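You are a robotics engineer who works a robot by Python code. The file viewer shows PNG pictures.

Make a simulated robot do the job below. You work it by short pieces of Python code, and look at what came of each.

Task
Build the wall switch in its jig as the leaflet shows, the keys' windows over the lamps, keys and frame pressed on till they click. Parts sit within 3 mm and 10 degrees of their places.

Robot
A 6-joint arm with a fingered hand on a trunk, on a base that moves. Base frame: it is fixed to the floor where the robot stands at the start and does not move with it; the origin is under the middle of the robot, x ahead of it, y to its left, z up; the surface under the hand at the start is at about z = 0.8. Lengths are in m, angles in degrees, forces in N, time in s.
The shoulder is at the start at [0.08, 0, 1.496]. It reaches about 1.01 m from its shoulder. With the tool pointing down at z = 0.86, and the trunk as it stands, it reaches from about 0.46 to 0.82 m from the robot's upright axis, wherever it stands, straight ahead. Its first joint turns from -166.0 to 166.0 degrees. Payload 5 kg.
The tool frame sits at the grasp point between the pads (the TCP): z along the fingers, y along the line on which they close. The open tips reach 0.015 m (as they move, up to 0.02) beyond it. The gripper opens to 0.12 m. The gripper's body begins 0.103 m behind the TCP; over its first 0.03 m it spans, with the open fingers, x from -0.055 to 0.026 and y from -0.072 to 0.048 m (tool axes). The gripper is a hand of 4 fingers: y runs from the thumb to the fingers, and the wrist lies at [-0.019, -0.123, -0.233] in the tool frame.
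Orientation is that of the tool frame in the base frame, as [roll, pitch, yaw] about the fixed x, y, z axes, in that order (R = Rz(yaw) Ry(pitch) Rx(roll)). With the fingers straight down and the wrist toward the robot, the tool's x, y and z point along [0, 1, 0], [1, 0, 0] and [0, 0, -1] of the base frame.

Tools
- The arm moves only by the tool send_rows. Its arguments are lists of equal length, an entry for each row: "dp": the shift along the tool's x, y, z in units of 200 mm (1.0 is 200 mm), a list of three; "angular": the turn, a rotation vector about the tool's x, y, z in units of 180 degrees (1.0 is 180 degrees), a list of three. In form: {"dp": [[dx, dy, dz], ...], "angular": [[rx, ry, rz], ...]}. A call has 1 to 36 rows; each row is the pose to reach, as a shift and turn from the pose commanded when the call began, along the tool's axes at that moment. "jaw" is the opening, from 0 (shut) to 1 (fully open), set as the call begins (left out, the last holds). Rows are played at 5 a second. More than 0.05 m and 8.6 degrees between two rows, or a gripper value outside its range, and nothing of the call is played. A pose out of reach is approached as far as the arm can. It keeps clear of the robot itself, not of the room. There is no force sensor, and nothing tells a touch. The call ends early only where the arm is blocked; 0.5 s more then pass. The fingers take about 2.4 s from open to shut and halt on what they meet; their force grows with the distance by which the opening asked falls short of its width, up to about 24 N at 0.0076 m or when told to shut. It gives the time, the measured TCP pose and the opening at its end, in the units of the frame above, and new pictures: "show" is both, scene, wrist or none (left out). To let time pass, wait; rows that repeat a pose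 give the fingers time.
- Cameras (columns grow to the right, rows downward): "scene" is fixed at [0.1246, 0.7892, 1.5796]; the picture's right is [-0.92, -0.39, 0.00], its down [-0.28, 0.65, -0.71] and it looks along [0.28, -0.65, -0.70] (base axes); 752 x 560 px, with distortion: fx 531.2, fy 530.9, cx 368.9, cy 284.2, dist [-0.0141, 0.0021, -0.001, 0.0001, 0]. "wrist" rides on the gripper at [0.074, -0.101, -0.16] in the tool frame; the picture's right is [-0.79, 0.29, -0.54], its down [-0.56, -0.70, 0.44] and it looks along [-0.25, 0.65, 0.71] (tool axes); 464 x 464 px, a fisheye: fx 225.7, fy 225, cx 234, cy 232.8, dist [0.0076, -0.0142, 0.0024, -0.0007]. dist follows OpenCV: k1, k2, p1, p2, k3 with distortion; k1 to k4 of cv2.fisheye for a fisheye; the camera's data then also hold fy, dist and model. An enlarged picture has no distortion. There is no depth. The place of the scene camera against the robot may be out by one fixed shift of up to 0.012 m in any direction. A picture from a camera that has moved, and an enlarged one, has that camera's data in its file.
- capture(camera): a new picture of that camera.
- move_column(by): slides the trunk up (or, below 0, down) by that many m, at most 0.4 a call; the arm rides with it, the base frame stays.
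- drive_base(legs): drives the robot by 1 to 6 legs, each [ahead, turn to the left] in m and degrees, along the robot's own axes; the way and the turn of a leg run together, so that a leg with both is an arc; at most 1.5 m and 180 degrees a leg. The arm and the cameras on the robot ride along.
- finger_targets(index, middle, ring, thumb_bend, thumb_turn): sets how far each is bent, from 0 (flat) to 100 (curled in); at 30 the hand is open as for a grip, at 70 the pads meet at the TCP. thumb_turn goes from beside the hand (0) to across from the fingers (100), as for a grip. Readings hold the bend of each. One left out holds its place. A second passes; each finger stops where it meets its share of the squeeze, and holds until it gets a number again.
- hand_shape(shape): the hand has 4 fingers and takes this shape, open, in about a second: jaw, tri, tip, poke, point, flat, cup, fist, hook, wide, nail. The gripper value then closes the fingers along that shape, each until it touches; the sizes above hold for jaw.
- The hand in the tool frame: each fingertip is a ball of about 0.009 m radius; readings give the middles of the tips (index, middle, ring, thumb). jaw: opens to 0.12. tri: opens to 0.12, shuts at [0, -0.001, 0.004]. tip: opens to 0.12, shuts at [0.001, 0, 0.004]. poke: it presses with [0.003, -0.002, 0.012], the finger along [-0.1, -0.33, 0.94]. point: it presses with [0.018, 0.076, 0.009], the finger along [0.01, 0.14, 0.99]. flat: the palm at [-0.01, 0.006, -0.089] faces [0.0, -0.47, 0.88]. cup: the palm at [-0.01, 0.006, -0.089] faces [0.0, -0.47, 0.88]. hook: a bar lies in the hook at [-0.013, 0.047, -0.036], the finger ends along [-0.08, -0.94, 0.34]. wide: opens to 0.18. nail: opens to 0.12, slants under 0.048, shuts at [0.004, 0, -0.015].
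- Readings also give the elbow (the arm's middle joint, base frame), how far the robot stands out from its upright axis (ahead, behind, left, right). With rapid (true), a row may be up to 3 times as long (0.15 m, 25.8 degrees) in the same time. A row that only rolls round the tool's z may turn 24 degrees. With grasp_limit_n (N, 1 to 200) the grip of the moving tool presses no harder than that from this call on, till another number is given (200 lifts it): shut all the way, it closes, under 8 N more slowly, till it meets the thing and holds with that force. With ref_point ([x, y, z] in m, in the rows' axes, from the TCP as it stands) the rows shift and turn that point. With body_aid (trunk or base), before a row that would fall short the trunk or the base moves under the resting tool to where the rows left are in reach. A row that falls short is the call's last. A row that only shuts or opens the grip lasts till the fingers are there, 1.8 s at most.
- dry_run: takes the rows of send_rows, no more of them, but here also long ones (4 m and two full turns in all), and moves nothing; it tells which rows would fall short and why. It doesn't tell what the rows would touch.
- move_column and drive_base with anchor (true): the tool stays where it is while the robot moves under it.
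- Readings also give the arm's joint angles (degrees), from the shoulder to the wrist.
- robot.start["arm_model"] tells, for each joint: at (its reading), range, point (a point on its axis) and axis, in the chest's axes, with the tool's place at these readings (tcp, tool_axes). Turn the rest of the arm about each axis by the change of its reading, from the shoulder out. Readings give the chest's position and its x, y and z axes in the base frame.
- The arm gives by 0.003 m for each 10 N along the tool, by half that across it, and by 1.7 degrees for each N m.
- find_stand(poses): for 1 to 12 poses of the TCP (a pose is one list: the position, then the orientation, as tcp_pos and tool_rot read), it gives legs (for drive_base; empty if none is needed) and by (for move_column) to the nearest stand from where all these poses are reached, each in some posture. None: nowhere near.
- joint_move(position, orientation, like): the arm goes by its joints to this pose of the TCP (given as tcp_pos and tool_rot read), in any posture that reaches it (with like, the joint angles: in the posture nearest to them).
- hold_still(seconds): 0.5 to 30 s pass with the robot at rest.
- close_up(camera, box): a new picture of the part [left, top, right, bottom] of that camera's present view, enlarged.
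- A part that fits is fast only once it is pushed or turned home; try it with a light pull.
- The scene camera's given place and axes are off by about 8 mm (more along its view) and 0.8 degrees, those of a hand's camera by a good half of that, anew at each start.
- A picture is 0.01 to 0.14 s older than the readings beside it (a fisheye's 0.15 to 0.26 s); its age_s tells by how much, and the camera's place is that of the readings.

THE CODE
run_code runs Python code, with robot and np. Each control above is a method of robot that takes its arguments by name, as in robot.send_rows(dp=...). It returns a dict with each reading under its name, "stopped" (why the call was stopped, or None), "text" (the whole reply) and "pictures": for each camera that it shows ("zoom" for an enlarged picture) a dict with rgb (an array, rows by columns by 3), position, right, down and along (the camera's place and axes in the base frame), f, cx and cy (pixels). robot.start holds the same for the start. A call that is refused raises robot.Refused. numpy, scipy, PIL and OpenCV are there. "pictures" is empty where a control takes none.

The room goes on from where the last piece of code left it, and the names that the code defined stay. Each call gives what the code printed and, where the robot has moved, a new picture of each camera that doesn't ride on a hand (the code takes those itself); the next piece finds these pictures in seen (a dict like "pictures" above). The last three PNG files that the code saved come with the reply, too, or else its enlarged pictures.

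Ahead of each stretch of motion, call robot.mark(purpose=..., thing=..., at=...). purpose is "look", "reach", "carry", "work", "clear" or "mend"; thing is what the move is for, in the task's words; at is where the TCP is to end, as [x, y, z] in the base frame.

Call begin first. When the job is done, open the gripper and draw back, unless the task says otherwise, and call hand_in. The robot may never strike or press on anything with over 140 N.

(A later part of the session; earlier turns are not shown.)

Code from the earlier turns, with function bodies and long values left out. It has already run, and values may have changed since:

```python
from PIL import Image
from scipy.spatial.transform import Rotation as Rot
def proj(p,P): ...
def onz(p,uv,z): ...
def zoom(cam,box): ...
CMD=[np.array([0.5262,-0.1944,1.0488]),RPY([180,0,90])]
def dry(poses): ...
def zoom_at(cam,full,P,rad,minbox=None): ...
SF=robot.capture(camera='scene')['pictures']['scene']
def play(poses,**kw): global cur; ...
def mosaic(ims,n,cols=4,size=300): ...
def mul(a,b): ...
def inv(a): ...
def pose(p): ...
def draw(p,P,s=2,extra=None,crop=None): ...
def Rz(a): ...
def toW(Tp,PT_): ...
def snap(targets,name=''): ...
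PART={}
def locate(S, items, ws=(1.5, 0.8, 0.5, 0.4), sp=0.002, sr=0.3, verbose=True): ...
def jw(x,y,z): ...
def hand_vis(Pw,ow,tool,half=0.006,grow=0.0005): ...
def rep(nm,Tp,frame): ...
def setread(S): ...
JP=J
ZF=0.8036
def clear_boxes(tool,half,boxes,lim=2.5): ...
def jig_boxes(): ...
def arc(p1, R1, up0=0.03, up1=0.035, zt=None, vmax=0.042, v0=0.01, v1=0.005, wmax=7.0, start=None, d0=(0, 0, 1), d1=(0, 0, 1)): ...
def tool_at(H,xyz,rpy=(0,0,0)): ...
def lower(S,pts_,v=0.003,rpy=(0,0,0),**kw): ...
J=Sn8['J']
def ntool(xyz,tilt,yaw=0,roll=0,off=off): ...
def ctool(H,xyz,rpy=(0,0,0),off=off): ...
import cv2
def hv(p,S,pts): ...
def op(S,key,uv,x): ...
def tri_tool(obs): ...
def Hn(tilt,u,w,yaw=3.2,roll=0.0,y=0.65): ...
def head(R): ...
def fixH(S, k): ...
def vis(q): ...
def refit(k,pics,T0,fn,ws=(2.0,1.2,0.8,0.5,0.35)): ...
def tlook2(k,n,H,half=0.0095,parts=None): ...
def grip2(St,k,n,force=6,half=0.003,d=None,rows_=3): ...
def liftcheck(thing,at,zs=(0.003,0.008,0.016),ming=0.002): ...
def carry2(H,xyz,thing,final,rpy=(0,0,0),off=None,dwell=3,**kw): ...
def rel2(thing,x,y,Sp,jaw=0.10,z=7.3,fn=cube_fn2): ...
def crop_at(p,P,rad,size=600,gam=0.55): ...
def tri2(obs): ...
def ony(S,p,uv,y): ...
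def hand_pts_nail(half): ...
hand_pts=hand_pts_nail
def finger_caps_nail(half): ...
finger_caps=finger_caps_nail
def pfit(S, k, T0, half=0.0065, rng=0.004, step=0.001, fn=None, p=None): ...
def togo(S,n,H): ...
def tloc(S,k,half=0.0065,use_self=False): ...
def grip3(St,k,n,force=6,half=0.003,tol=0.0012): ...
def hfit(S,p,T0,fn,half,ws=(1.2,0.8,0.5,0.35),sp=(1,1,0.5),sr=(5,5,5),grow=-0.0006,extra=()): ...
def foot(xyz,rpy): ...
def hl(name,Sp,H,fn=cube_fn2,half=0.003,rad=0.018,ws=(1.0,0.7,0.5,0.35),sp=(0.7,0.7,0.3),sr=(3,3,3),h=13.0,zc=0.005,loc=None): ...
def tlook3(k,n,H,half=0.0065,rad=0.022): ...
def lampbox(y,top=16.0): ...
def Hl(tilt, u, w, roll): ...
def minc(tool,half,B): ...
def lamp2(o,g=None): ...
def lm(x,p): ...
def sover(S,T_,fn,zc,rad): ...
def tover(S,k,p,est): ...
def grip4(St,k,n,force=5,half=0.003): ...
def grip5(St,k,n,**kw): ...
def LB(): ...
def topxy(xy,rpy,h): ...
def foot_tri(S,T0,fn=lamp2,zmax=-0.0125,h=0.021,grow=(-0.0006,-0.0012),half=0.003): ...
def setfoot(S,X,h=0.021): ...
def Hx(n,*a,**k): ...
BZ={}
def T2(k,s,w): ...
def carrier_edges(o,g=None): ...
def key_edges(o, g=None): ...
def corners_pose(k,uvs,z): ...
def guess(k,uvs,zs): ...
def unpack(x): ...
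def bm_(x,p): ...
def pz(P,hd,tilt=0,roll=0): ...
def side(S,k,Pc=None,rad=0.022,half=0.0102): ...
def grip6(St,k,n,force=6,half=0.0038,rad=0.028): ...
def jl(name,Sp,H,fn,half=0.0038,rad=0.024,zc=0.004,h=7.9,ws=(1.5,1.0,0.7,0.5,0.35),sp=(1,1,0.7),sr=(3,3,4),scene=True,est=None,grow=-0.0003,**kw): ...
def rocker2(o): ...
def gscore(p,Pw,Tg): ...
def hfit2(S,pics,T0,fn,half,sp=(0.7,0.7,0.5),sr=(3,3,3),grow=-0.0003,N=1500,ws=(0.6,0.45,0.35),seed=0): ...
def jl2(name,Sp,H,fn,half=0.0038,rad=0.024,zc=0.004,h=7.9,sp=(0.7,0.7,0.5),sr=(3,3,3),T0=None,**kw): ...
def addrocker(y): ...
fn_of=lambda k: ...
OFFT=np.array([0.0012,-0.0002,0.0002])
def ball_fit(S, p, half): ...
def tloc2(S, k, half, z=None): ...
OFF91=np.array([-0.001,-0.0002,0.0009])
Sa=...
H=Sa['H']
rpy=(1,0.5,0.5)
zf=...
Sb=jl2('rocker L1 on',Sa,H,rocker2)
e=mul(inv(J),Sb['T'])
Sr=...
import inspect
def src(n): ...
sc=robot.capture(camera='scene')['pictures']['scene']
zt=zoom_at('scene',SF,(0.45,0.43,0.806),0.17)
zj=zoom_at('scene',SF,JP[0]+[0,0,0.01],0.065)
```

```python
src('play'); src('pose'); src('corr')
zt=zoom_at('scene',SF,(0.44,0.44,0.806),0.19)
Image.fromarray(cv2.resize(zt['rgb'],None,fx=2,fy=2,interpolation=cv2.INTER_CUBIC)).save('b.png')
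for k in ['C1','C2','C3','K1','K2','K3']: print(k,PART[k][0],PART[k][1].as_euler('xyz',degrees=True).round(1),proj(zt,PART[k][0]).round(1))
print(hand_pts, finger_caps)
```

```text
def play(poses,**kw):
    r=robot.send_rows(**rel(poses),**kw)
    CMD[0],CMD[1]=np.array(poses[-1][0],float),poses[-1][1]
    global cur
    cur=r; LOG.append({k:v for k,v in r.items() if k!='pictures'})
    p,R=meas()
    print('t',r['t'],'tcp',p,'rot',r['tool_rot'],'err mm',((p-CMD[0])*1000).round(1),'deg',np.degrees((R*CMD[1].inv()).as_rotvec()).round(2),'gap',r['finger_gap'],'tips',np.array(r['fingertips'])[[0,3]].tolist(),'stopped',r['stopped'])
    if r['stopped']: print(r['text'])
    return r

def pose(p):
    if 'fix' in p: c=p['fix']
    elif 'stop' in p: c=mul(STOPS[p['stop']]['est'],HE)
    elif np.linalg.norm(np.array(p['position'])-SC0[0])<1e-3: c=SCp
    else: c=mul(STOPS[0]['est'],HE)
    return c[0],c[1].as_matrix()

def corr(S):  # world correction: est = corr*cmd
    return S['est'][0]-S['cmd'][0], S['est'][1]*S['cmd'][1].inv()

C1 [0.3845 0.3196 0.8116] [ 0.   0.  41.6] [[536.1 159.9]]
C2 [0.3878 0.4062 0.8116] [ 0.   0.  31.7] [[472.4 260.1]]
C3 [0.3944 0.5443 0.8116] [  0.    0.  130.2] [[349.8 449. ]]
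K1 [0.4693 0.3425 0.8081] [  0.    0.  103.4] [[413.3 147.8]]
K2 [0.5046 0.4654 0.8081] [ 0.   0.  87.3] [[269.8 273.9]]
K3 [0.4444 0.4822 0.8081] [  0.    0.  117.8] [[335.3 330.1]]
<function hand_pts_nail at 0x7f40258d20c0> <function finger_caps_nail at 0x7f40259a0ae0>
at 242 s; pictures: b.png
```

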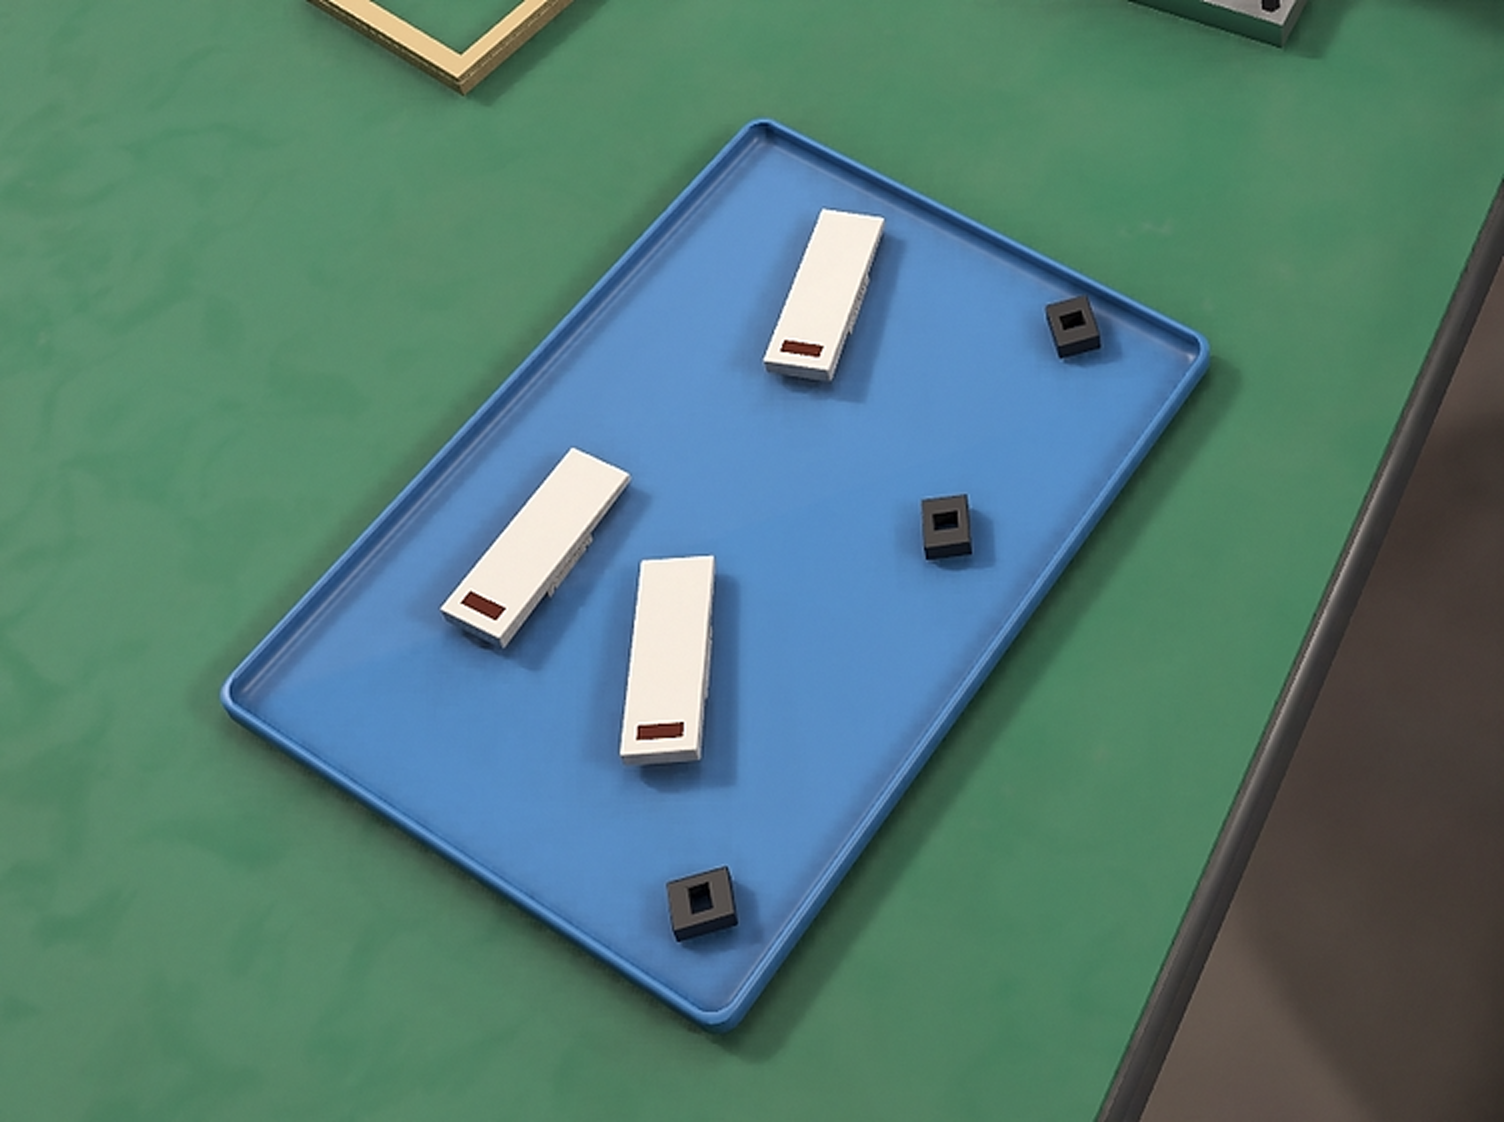

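```python
uv=(np.array([(763,118),(1209,343),(725,1022),(221,697)])+0.5)/2-0.5
Q=onz(zt,uv,0.8098); print(Q.round(4), Q.mean(0))
for i in range(4):
    d=Q[(i+1)%4]-Q[i]; print(np.linalg.norm(d).round(4),np.degrees(np.arctan2(d[1],d[0])).round(1))
ims=[]
for k in ['K1','K2','K3']:
    z=zoom_at('scene',SF,PART[k][0],0.042); ims.append((np.clip((z['rgb']/255.)**0.8,0,1)*255).astype(np.uint8))
for k in ['C1','C2','C3']:
    z=zoom_at('scene',SF,PART[k][0],0.03,30); ims.append((np.clip((z['rgb']/255.)**0.6,0,1)*255).astype(np.uint8))
mosaic(ims,'a.png',3,620)
z=zoom('scene',[205,130,305,215]); Image.fromarray(cv2.resize(z['rgb'],None,fx=1.8,fy=1.8,interpolation=cv2.INTER_CUBIC)).save('b.png')
```

```text
[[0.5306 0.2832 0.8098]
 [0.3379 0.3083 0.8098]
 [0.3697 0.5713 0.8098]
 [0.5646 0.5482 0.8098]] [0.4507 0.4278 0.8098]
0.1943 172.6
0.265 83.1
0.1963 -6.8
0.2671 -97.3
at 242 s; pictures: a.png, b.png
```

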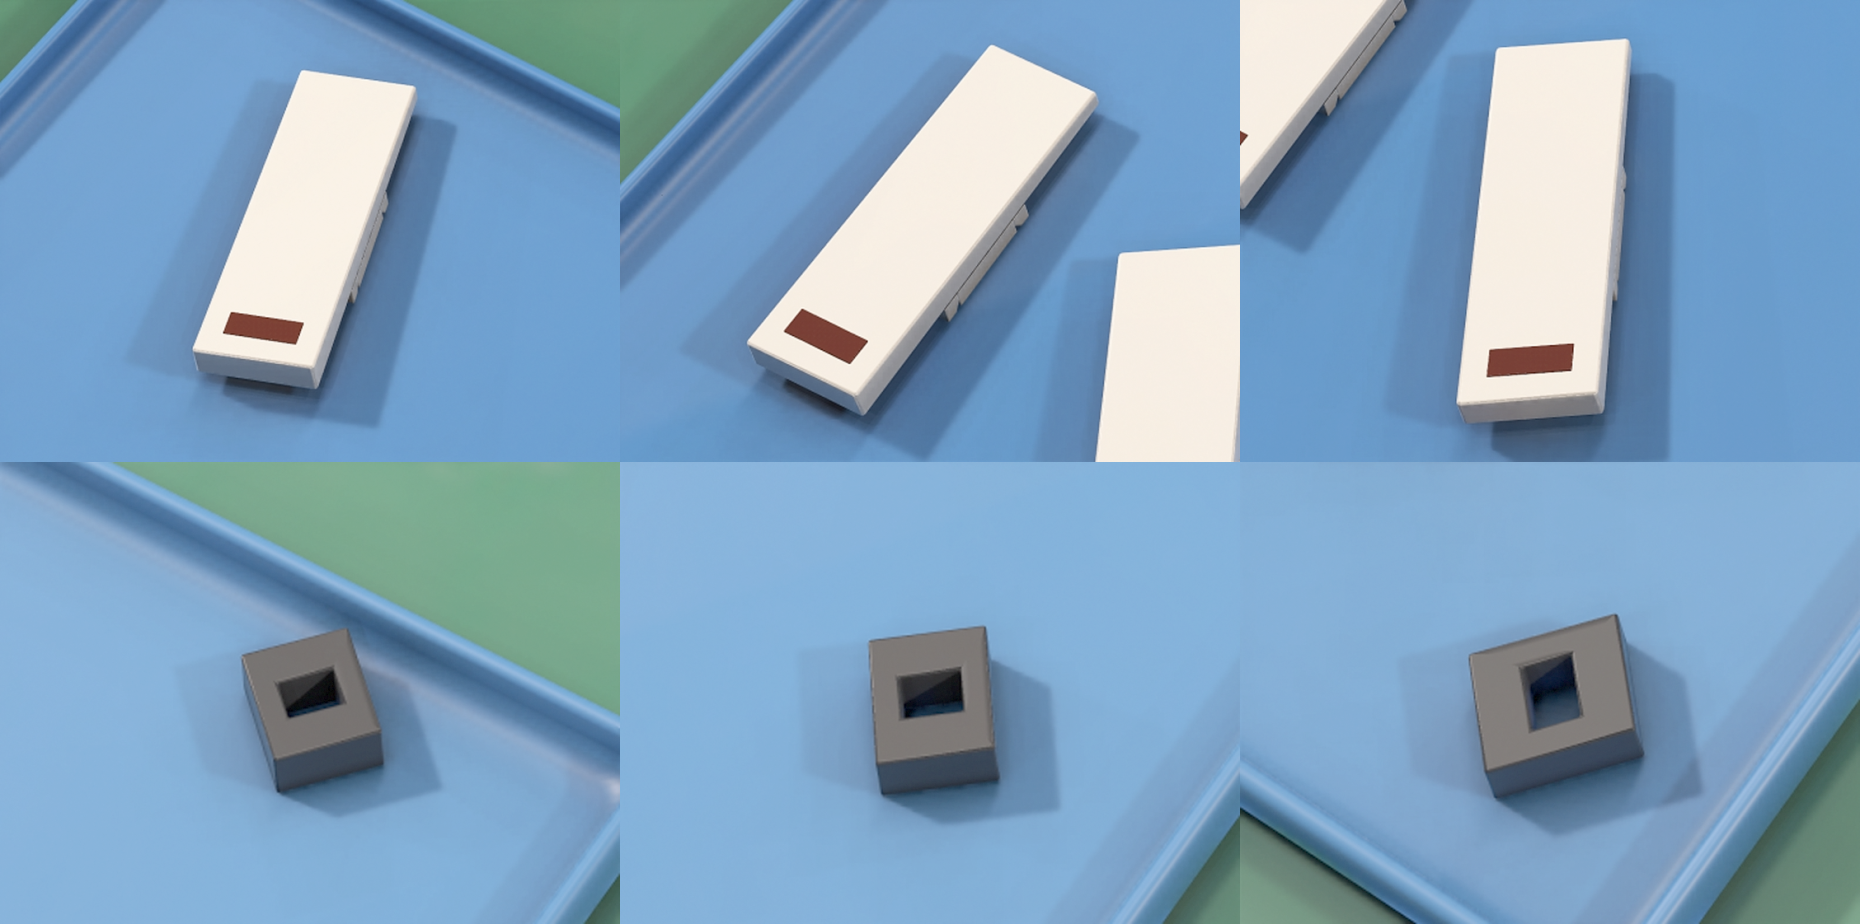

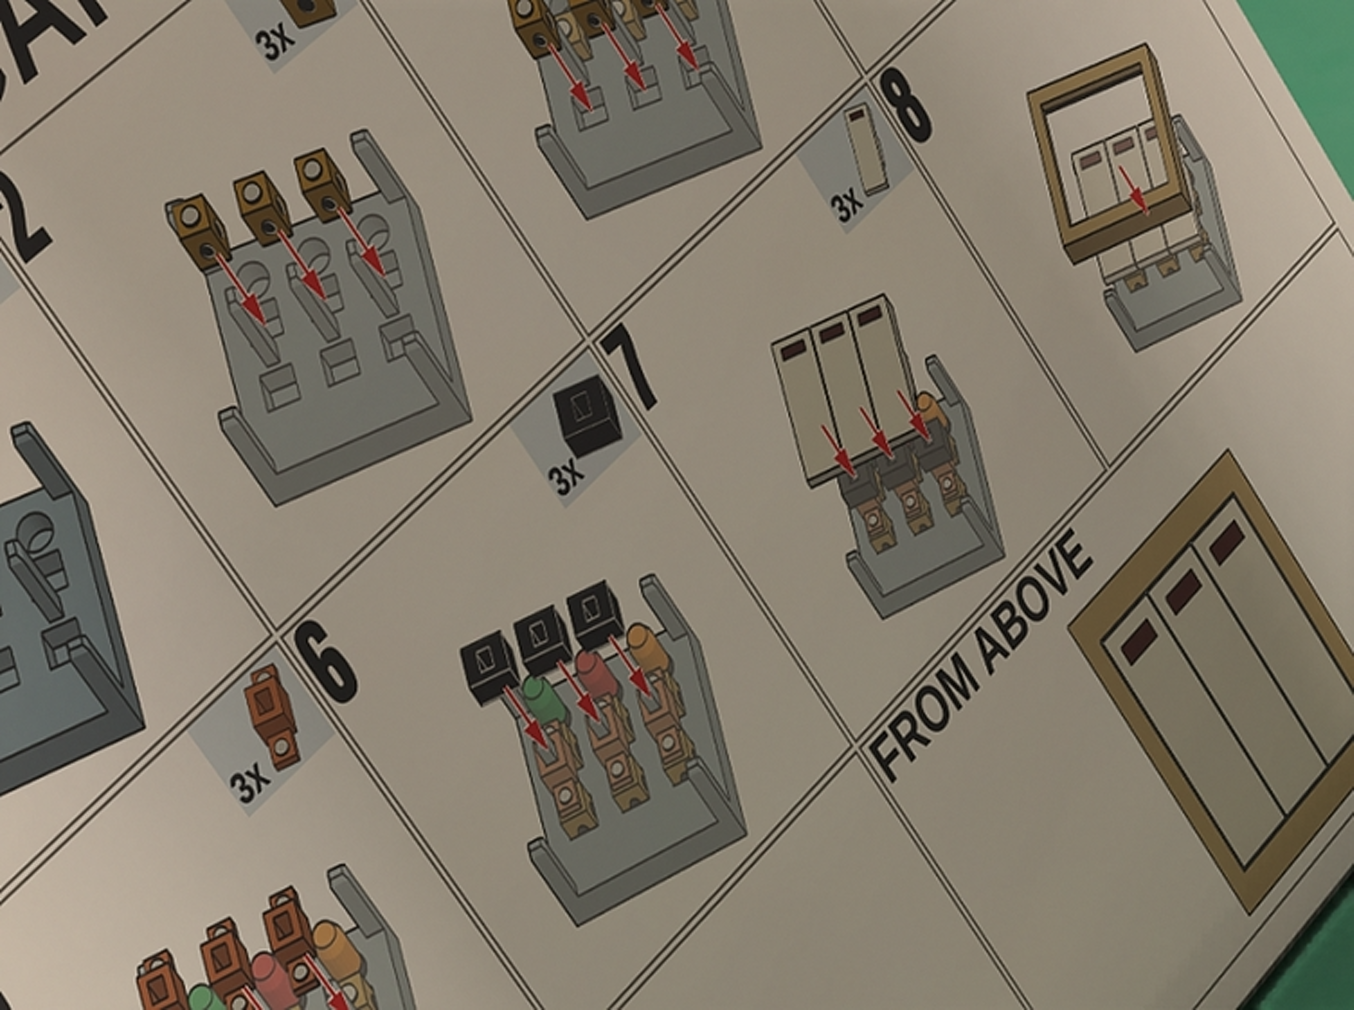

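```python
TR=(np.array([0.4507,0.4278,0.8098]),Rz(-7.1))
ONTRAY=set(['C1','C2','C3','K1','K2','K3'])
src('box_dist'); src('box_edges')
def tray_boxes(skip):
    B={'floor':(TR,(0,0,ZF-0.8098),(0.3,0.3,0.01))}
    for nm,c,s in(('rimx+',(0.0985,0,0),(0.005,0.27,0.01)),('rimx-',(-0.0985,0,0),(0.005,0.27,0.01)),('rimy+',(0,0.1335,0),(0.2,0.005,0.01)),('rimy-',(0,-0.1335,0),(0.2,0.005,0.01))): B[nm]=(TR,c,s)
    for k in ONTRAY-{skip}:
        if k[0]=='C': B[k]=(PART[k],(0,0,0),(0.0147,0.0176,0.008))
        else: B[k]=(PART[k],(0,0,0.0071),(0.0677,0.023,0.0115))
    return B
for k in ['C1','C2','C3']:
    print(k,(TR[1].inv().apply(PART[k][0]-TR[0])*1000).round(1))
    for tilt,roll in ((4,-3),(4,0),(4,3),(0,0),(8,0)):
        H=Hn(tilt,-3,-2.4,-4,roll); tool=mul((PART[k][0],PART[k][1]*Rz(-90)),inv(H))
        print('  ',tilt,roll,head(tool[1]),clear_boxes(tool,0.0103,tray_boxes(k)), clear_boxes(tool,0.0093,tray_boxes(k)))
for y in (-24,0,24):
    for tilt,roll in ((4,-3),(4,0),(4,3),(0,0),(8,0)):
        H=Hx(-90,tilt,-3,-2.4,-4,roll); tool=tool_at(H,(0,y,23.3))
        print(y,tilt,roll,head(tool[1]),clear_boxes(tool,0.0074,jig_boxes()),clear_boxes(tool,0.0096,jig_boxes()))
for k in ['C1','C2','C3']:
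    H=Hn(4,-3,-2.4,-4,0); tool=mul((PART[k][0],PART[k][1]*Rz(-90)),inv(H))
    print(k,dry([(CMD[0]+[0,0,0.03],CMD[1]),(tool[0]+[0,0,0.03],tool[1]),tool]))
```

```text
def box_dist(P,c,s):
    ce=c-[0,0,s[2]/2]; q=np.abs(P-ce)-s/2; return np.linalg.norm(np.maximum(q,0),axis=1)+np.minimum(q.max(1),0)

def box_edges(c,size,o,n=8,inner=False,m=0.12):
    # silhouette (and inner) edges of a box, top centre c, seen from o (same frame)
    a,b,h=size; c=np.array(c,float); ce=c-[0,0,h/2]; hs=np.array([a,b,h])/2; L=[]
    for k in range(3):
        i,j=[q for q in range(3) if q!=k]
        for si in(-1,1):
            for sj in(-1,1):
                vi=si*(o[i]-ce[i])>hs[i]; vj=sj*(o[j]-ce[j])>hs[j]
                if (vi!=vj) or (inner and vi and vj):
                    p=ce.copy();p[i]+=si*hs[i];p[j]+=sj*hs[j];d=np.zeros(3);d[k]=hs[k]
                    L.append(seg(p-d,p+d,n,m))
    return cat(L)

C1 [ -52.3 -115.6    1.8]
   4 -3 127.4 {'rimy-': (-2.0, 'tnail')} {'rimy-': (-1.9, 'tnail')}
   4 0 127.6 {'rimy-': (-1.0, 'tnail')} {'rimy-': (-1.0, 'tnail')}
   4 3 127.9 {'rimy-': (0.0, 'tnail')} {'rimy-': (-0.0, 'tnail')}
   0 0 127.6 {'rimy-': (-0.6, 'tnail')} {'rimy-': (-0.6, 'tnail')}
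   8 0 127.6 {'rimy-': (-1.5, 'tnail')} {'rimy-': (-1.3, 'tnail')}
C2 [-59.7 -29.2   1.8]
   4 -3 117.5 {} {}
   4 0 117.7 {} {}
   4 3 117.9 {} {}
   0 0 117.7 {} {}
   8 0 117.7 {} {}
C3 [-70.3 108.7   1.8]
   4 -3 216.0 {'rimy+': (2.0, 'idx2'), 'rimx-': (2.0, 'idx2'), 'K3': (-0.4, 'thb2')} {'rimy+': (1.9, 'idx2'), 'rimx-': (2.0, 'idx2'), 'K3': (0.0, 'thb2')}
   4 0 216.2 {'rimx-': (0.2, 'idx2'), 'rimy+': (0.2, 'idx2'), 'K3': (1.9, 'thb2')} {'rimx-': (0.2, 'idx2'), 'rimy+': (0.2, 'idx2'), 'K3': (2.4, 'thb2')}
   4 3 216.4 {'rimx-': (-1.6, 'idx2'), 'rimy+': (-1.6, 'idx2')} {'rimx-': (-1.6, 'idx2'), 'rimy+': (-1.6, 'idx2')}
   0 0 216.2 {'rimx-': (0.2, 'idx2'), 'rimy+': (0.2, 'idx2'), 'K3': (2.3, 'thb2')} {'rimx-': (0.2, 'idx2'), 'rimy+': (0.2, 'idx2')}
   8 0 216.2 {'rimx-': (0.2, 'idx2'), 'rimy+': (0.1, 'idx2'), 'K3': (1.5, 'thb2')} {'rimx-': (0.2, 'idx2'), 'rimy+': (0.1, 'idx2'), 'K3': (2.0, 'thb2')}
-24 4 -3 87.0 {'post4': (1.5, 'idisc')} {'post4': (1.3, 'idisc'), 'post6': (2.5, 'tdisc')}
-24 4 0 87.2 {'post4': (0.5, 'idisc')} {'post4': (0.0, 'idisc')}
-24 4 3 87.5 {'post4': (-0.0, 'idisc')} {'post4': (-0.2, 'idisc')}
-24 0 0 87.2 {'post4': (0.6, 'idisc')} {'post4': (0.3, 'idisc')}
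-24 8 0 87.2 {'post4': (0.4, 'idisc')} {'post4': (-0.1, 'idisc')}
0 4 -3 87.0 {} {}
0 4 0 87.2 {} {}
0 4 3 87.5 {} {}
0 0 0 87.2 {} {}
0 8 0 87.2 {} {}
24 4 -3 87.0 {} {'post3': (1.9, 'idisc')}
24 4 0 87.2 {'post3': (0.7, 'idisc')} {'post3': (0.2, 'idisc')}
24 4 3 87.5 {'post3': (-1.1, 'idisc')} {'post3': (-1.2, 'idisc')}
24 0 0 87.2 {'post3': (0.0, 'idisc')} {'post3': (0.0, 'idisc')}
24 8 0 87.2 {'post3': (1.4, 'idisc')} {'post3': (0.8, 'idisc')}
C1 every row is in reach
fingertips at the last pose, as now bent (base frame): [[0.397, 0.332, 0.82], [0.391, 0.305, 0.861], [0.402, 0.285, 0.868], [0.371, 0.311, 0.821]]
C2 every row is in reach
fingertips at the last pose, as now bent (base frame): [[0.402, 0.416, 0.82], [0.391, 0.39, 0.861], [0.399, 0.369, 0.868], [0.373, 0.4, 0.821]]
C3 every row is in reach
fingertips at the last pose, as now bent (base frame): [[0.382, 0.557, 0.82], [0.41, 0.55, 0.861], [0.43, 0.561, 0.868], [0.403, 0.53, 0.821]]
at 242 s; pictures: scene
```

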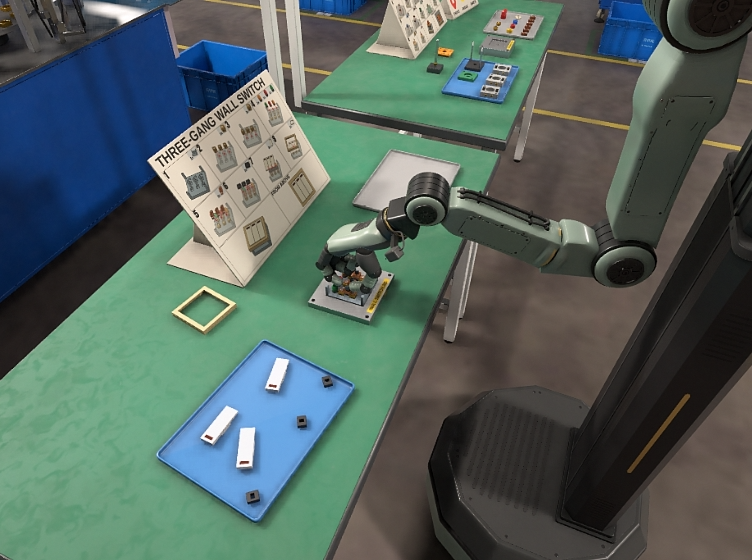

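```python
def reach(k,n,H,jaw,thing,pre=(),off=None,final=None,**kw):
    off=OFFT if off is None else off
    Tp=(PART[k][0],PART[k][1]*Rz(n)); tool=mul(Tp,inv(H)); p=tool[0]-off
    P=list(pre)+arc(p,tool[1],start=pre[-1] if pre else None,**kw); P+=[P[-1]]*2
    d=dry(P); assert d.startswith('every row'),d
    at=p if final is None else mul(Tp,inv(final))[0]-off
    robot.mark(purpose='reach',thing=thing,at=at.round(4).tolist()); print(len(P),'rows')
    return play(P,jaw=jaw) if jaw is not None else play(P)
def blook(k,half,rad=0.022):
    tg={q:(PART[q][0],rad if q[0]=='C' else 0.045) for q in sorted(ONTRAY)}
    S=snap(tg,'look '+k); setread(S); S['est']=S['est0']=(S['read'][0]+RD,S['read'][1])
    S['scene']['part']=zoom_at('scene',SF,PART[k][0],rad+0.004); return S
print(((Sr['est'][0]-Sr['read'][0])*1000).round(2))
RD=np.array([0.0,0.0,-0.00055])
HC=Hn(4,-3,-2.4,-4,-3)
r=reach('C2',-90,Hn(4,-3,4.0,-4,-3),None,'carrier',final=HC,up0=0.025,up1=0.025,v0=0.008)
St=blook('C2',0.0096)
print(St['z'].keys(),((St['read'][0]-St['cmd'][0])*1000).round(2))
def ov(S,q): 
    Z=S['z'][q]; return draw(Z,toW(PART[q],fn_of(q)(PART[q][1].inv().apply(pose(Z)[0]-PART[q][0])))[0],1)
mosaic([ov(St,q) for q in St['z']]+[St['full']['rgb'],side(St,'C2',half=0.0096)],'a.png',4,480)
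```

```text
[-1.49 -1.39 -1.88]
17 rows
t 246.0 tcp [0.3869 0.4077 0.8111] rot [177.2, -4.0, 117.5] err mm [-0.7  1.2  2. ] deg [-0.09  0.18 -0.15] gap 0.0143 tips [[0.0044, 0.0163, -0.0146], [0.0033, -0.0165, -0.016]] stopped None
dict_keys(['C1', 'C2', 'C3', 'K1', 'K2', 'K3']) [-0.19  0.79  2.06]
at 246 s; pictures: scene, a.png
```

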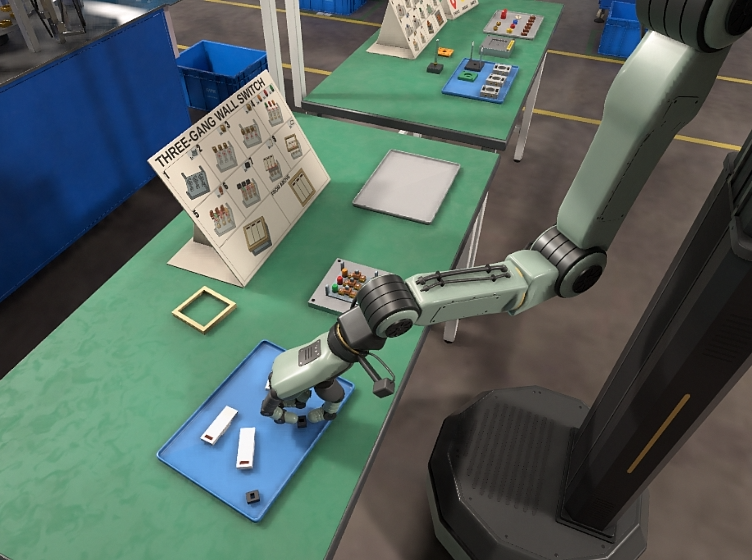

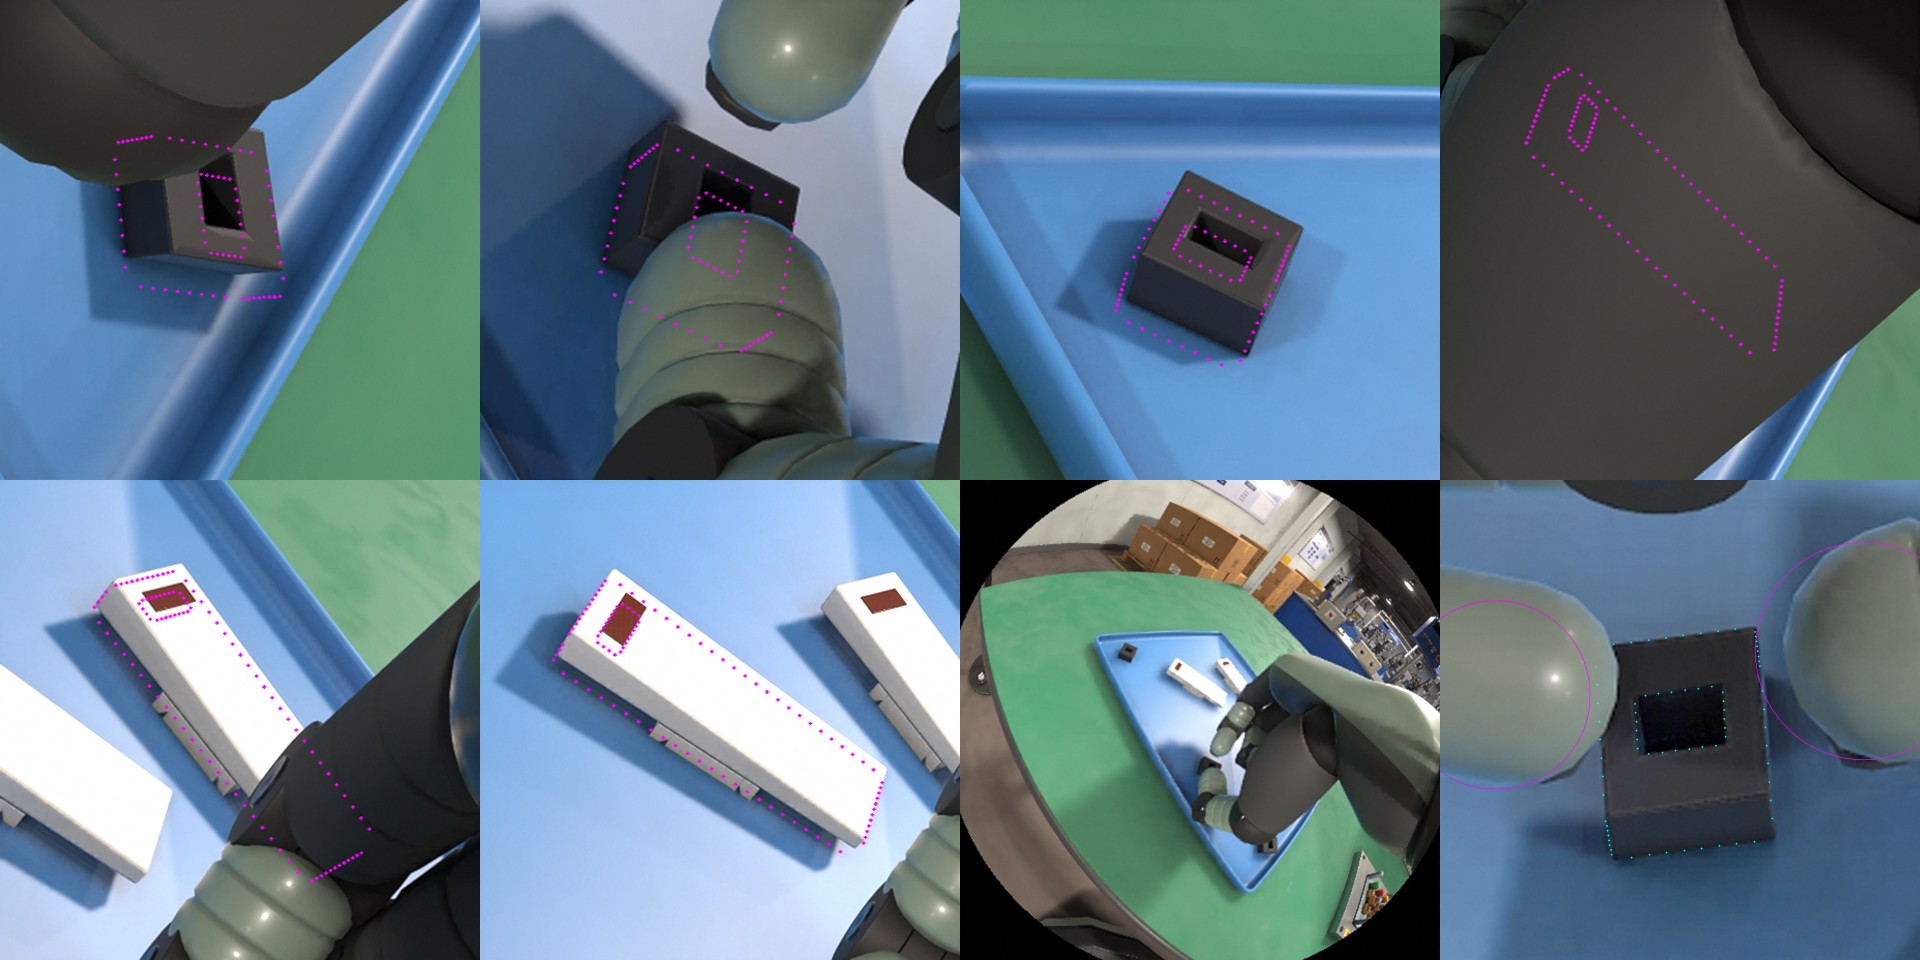

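```python
def bloc(S,k,half,minvis=0.35,sp=0.002,sr=0.2,coarse=True,skip=()):
    S['est']=S['est0']
    def vis(q): return lambda Pl,o:hand_vis(PART[q][0]+PART[q][1].apply(Pl),PART[q][0]+PART[q][1].apply(o),S['est'],half,0.002)
    def items():
        its=[]
        for q in S['z']:
            if q not in PART or q in skip: continue
            o=PART[q][1].inv().apply(pose(S['z'][q])[0]-PART[q][0]); L=fn_of(q)(o); v=vis(q)(L[0],o)
            if v.mean()>(minvis if q!=k else 0.2): its.append((q,toW(PART[q],(L[0][v],L[1][v]))))
        return its
    if coarse:
        its=items(); best=None
        for dx in np.arange(-5,5.1,0.5):
            for dy in np.arange(-5,5.1,0.5):
                d=np.array([dx,dy,0])/1000; s=sum(gscore(S['z'][q],L[0]-d,L[1]) for q,L in its)
                if best is None or s>best[0]: best=(s,d)
        print('coarse',best[1]*1000,[q for q,L in its]); S['est']=S['est0']=(S['est'][0]+best[1],S['est'][1])
    its=[(S['z'][q],PART[q],fn_of(q),vis(q)) for q,L in items()]
    locate(S,its,ws=(1.5,1.0,0.7,0.5,0.4),sp=sp,sr=sr)
    print('  est-read',((S['est'][0]-S['read'][0])*1000).round(2),np.degrees((S['est'][1]*S['read'][1].inv()).as_rotvec()).round(2))
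    bloc.ims=[ov(S,it_[0]) for it_ in items()]
bloc(St,'C2',0.0096,skip=('K1',))
St['P']=pfit(St,'C2',PART['C2'],0.0096,rng=0.002); togo(St,-90,HC)
mosaic(bloc.ims+[pfit.im,side(St,'C2',half=0.0096)],'a.png',4,480)
```

```text
coarse [-2.5 -1.5  0. ] ['C1', 'C2', 'C3', 'K2', 'K3']
  fit n [25, 37, 66, 61, 93] med mm 0.071 inl 0.88
  est [0.3852 0.4057 0.8104] vs cmd [-2.41 -0.87  1.23] [-0.07  0.18  0.04] vs est0 [ 0.28 -0.16 -0.28]
  est-read [-2.22 -1.66 -0.83] [ 0.01 -0.    0.19]
  fit n [33] med mm 0.023 inl 0.97
part moved [-0.1   0.03  0.  ] -0.1
to go mm [ 3.51  0.7  -7.43] deg [ 0.07 -0.18 -0.13] nails in part [-4.24 -2.69  5.03]
at 246 s; pictures: a.png
```

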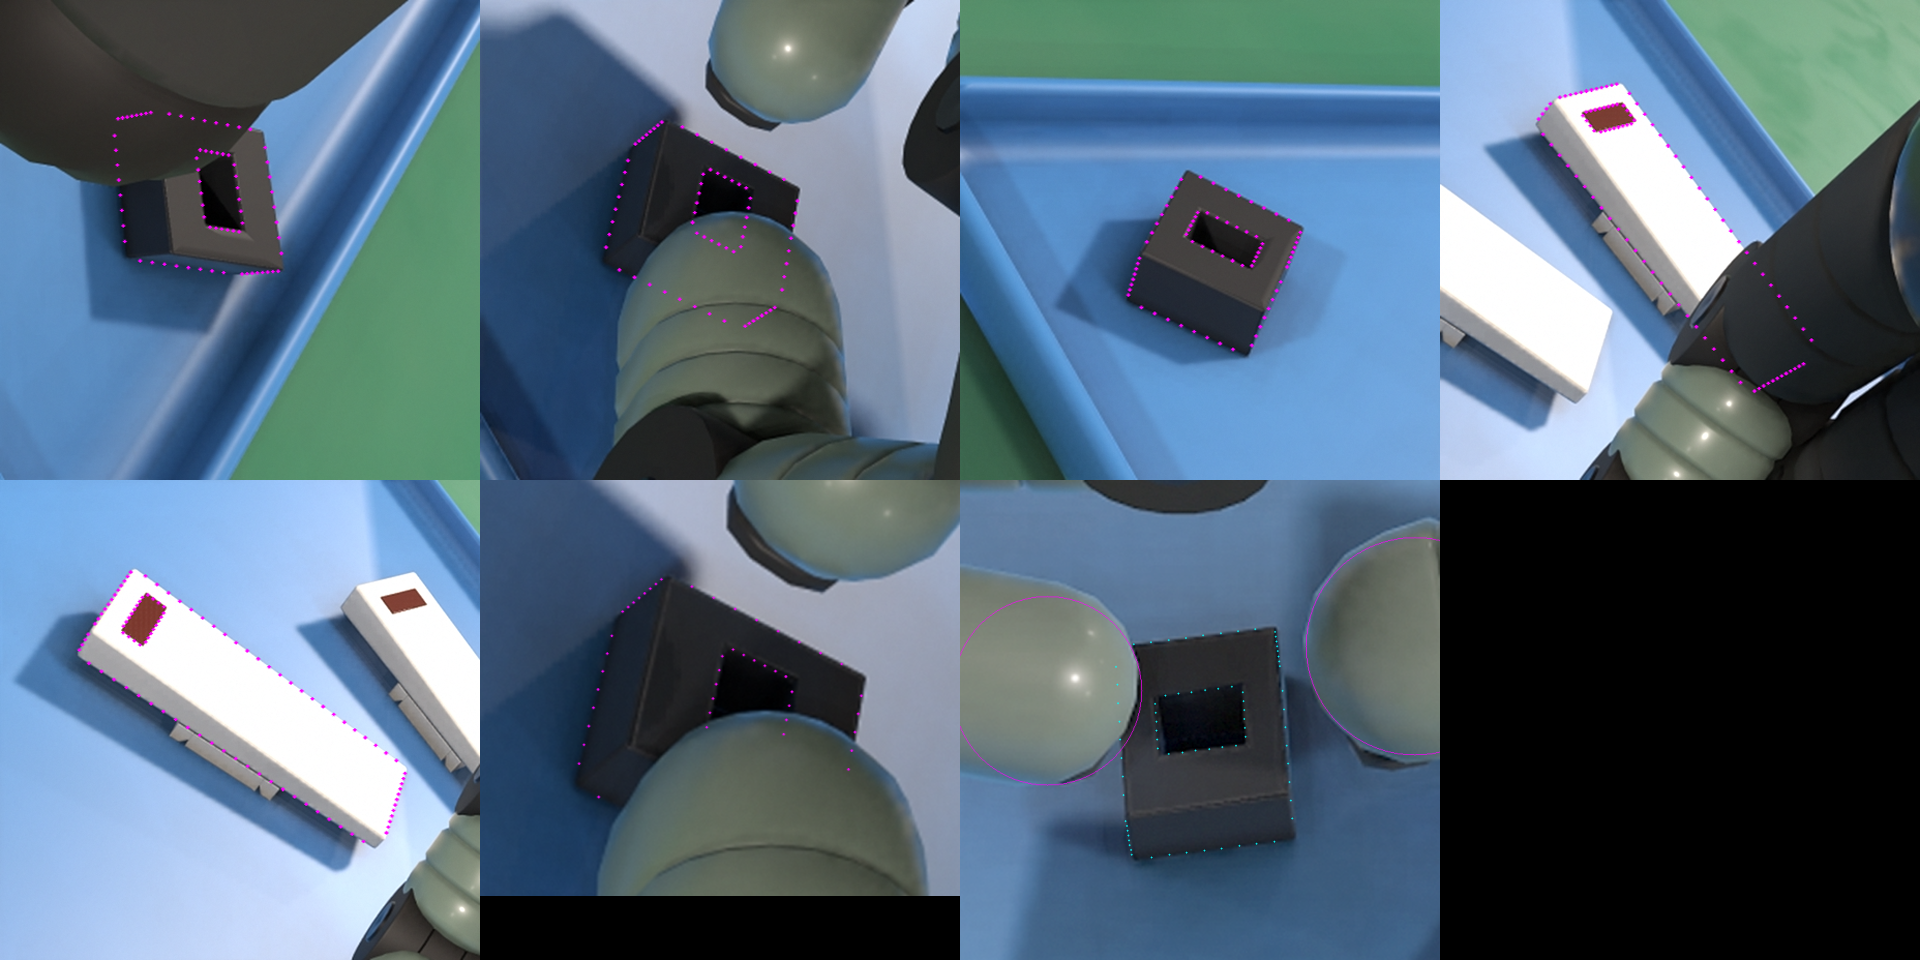

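```python
OFFB=np.array([-0.0024,-0.0009,0.0010]); RD=np.array([-0.0022,-0.0016,-0.0008])
def down(St,k,n,H,half,f=0.35):
    d=St['d']; p0,R0=CMD[0].copy(),CMD[1]
    Rn=Rot.from_rotvec([0,0,St['dR'].as_rotvec()[2]])*R0 if abs(np.degrees(St['dR'].as_rotvec()[2]))>1.0 else R0
    play([(p0+d*[1,1,f],Rn),(p0+d*[1,1,0.75],Rn),(p0+d,Rn),(p0+d,Rn)])
    global RD
    RD=St['est'][0]-St['read'][0]
    S=blook(k,half); bloc(S,k,half,coarse=False,sp=0.001,skip=getattr(down,'skip',()))
    S['P']=pfit(S,k,PART[k],half,rng=0.002); togo(S,n,H)
    mosaic(bloc.ims+[pfit.im,side(S,k,half=half)],'a.png',4,480); return S
down.skip=('K1',)
St2=down(St,'C2',-90,HC,0.0096)
```

```text
t 247.1 tcp [0.3915 0.4076 0.8031] rot [177.2, -4.0, 117.5] err mm [0.4 0.4 1.4] deg [-0.09  0.18 -0.15] gap 0.0143 tips [[0.0044, 0.0163, -0.0146], [0.0033, -0.0165, -0.016]] stopped None
  fit n [34, 40, 62, 62, 94] med mm 0.066 inl 0.88
  est [0.3882 0.4067 0.8036] vs cmd [-2.94 -0.53  1.85] [-0.04  0.13 -0.  ] vs est0 [-0.83  1.41  1.46]
  est-read [-3.06 -0.25  0.63] [ 0.04 -0.09  0.1 ]
  fit n [37] med mm 0.05 inl 0.93
part moved [-0.11 -0.01  0.  ] 0.6
to go mm [ 0.52 -0.37 -0.62] deg [ 0.04 -0.13  0.64] nails in part [-3.59  0.46 -1.78]
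at 247 s; pictures: scene, a.png
```

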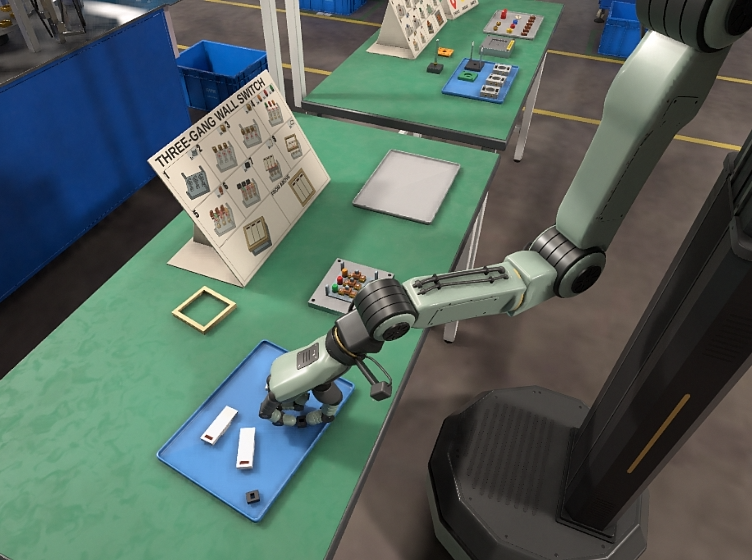

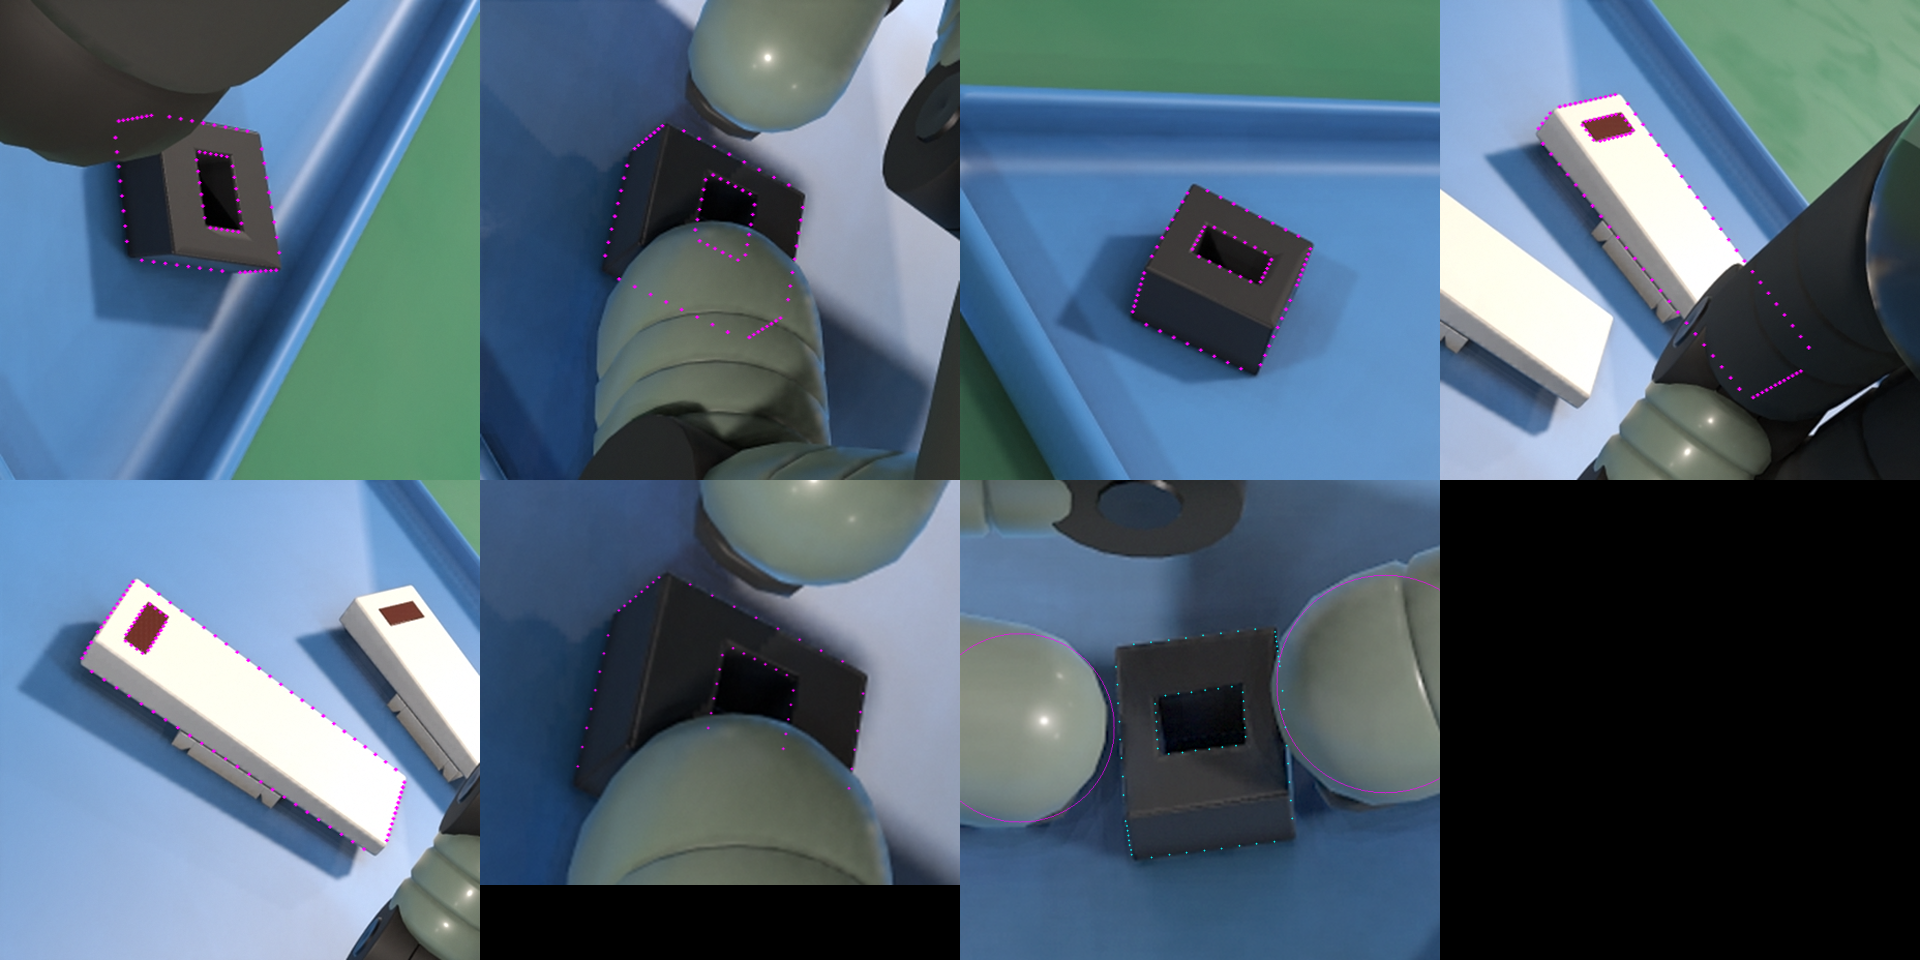

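```python
St2['d']=np.array([0.0004,-0.0003,-0.0004]); St2['dR']=Rot.identity()
Sg=grip6(St2,'C2',-90,force=6,half=0.0072,rad=0.024)
Hc=mul(Sg['H'],(np.zeros(3),Rz(90))); rep('carrier in tool',Hc,(np.zeros(3),Rot.identity()))
print(head(tool_at(Hc,(0,-24,23.3))[1]),clear_boxes(tool_at(Hc,(0,-24,23.3)),0.0074,jig_boxes()))
```

```text
t 248.6 tcp [0.3921 0.4073 0.8036] rot [177.2, -4.0, 117.5] err mm [0.6 0.4 2.3] deg [-0.09  0.18 -0.15] gap 0.0097 tips [[0.0051, 0.0136, -0.0153], [0.003, -0.0154, -0.0177]] stopped None
[74.0, 99.0, 100.0, 48.0, 100.0]
  fit n [33] med mm 0.049 inl 0.94
part moved [1.13 0.2  0.  ] -4.8
in tool [ 0.45  0.64 -8.38] [177.1   4.  179.9]
nails in part [-3.51 -0.73 -2.18]
carrier in tool [ 0.45  0.64 -8.38] [175.9  -2.9  90.1]
91.1 {'post2': (2.3, 'idx')}
at 249 s; pictures: scene, a.png
```

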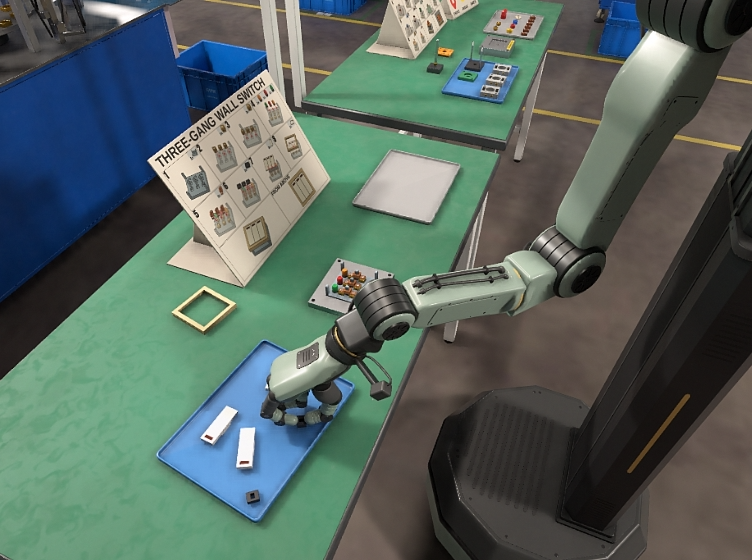

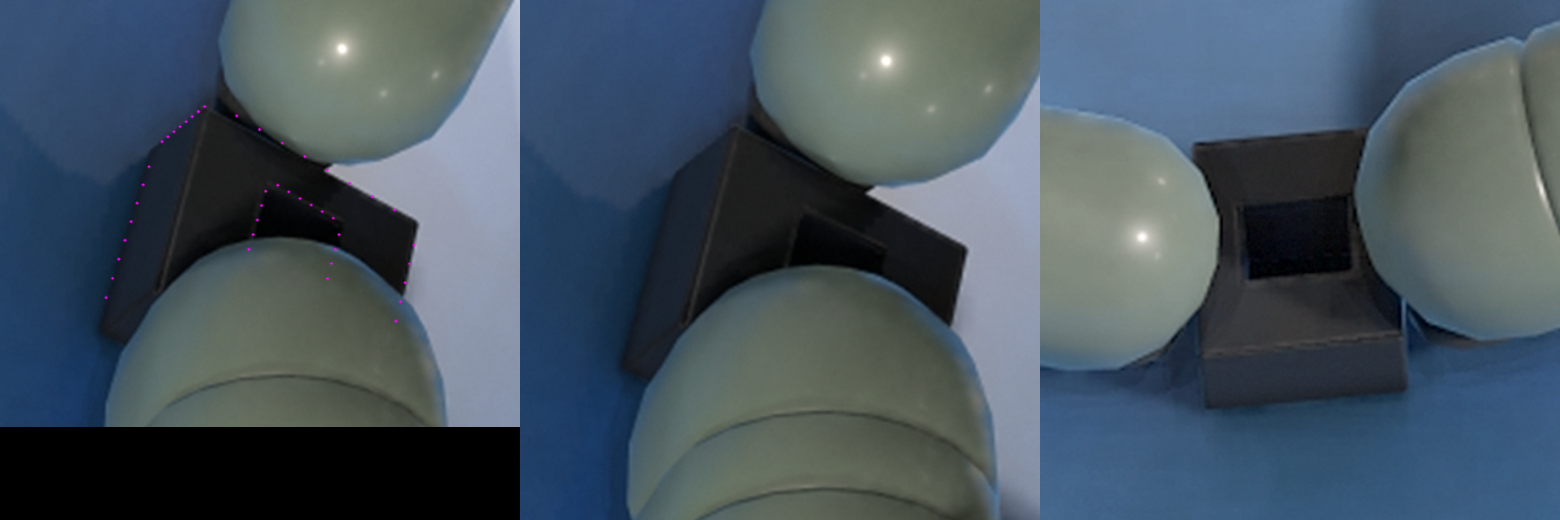

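```python
ok=liftcheck('carrier',tool_at(Hc,(0,-24,23.3))[0]-OFF91); print(ok)
if ok:
    carry2(Hc,(0,-24,35.5),'carrier',(0,-24,23.3),off=OFF91,up0=0.02,up1=0.02)
    Sa=jl2('hover C2',Sr,Hc,carrier_edges,half=0.0072,rad=0.022,zc=0.004,h=7.8)
```

```text
t 249.6 tcp [0.3918 0.4064 0.8194] rot [177.2, -4.0, 117.5] err mm [ 0.3 -0.5  2.1] deg [-0.09  0.18 -0.15] gap 0.0097 tips [[0.0051, 0.0136, -0.0153], [0.003, -0.0154, -0.0177]] stopped None
True
19 rows
t 253.5 tcp [0.4385 0.0746 0.843 ] rot [177.3, -4.2, 91.4] err mm [ 0.2 -0.6  1. ] deg [0.15 0.24 0.06] gap 0.0096 tips [[0.0051, 0.0136, -0.0153], [0.003, -0.0154, -0.0177]] stopped None
  fit n [85, 34, 233, 60, 141, 124] med mm 0.052 inl 0.94
  vs cmd [-0.96 -1.13  0.69] [0.07 0.28 0.08] vs read [-1.36 -0.42 -0.38] [-0.18  0.07 -0.02]
  base in jig [ 0.28 -0.31  0.16] [ 0. -0.  0.]
nails at [ -0.69 -21.38  33.24]
  fit n [33, 47] med mm 0.04 inl 0.9
part [ -0.91 -24.15  36.56] [-1.3  0.1  3.1]
in tool [ 1.28 -0.28 -9.52] [174.8  -2.9  87.2]
bottom [ -0.92 -24.32  28.77]
at 254 s; pictures: scene, a.png
```

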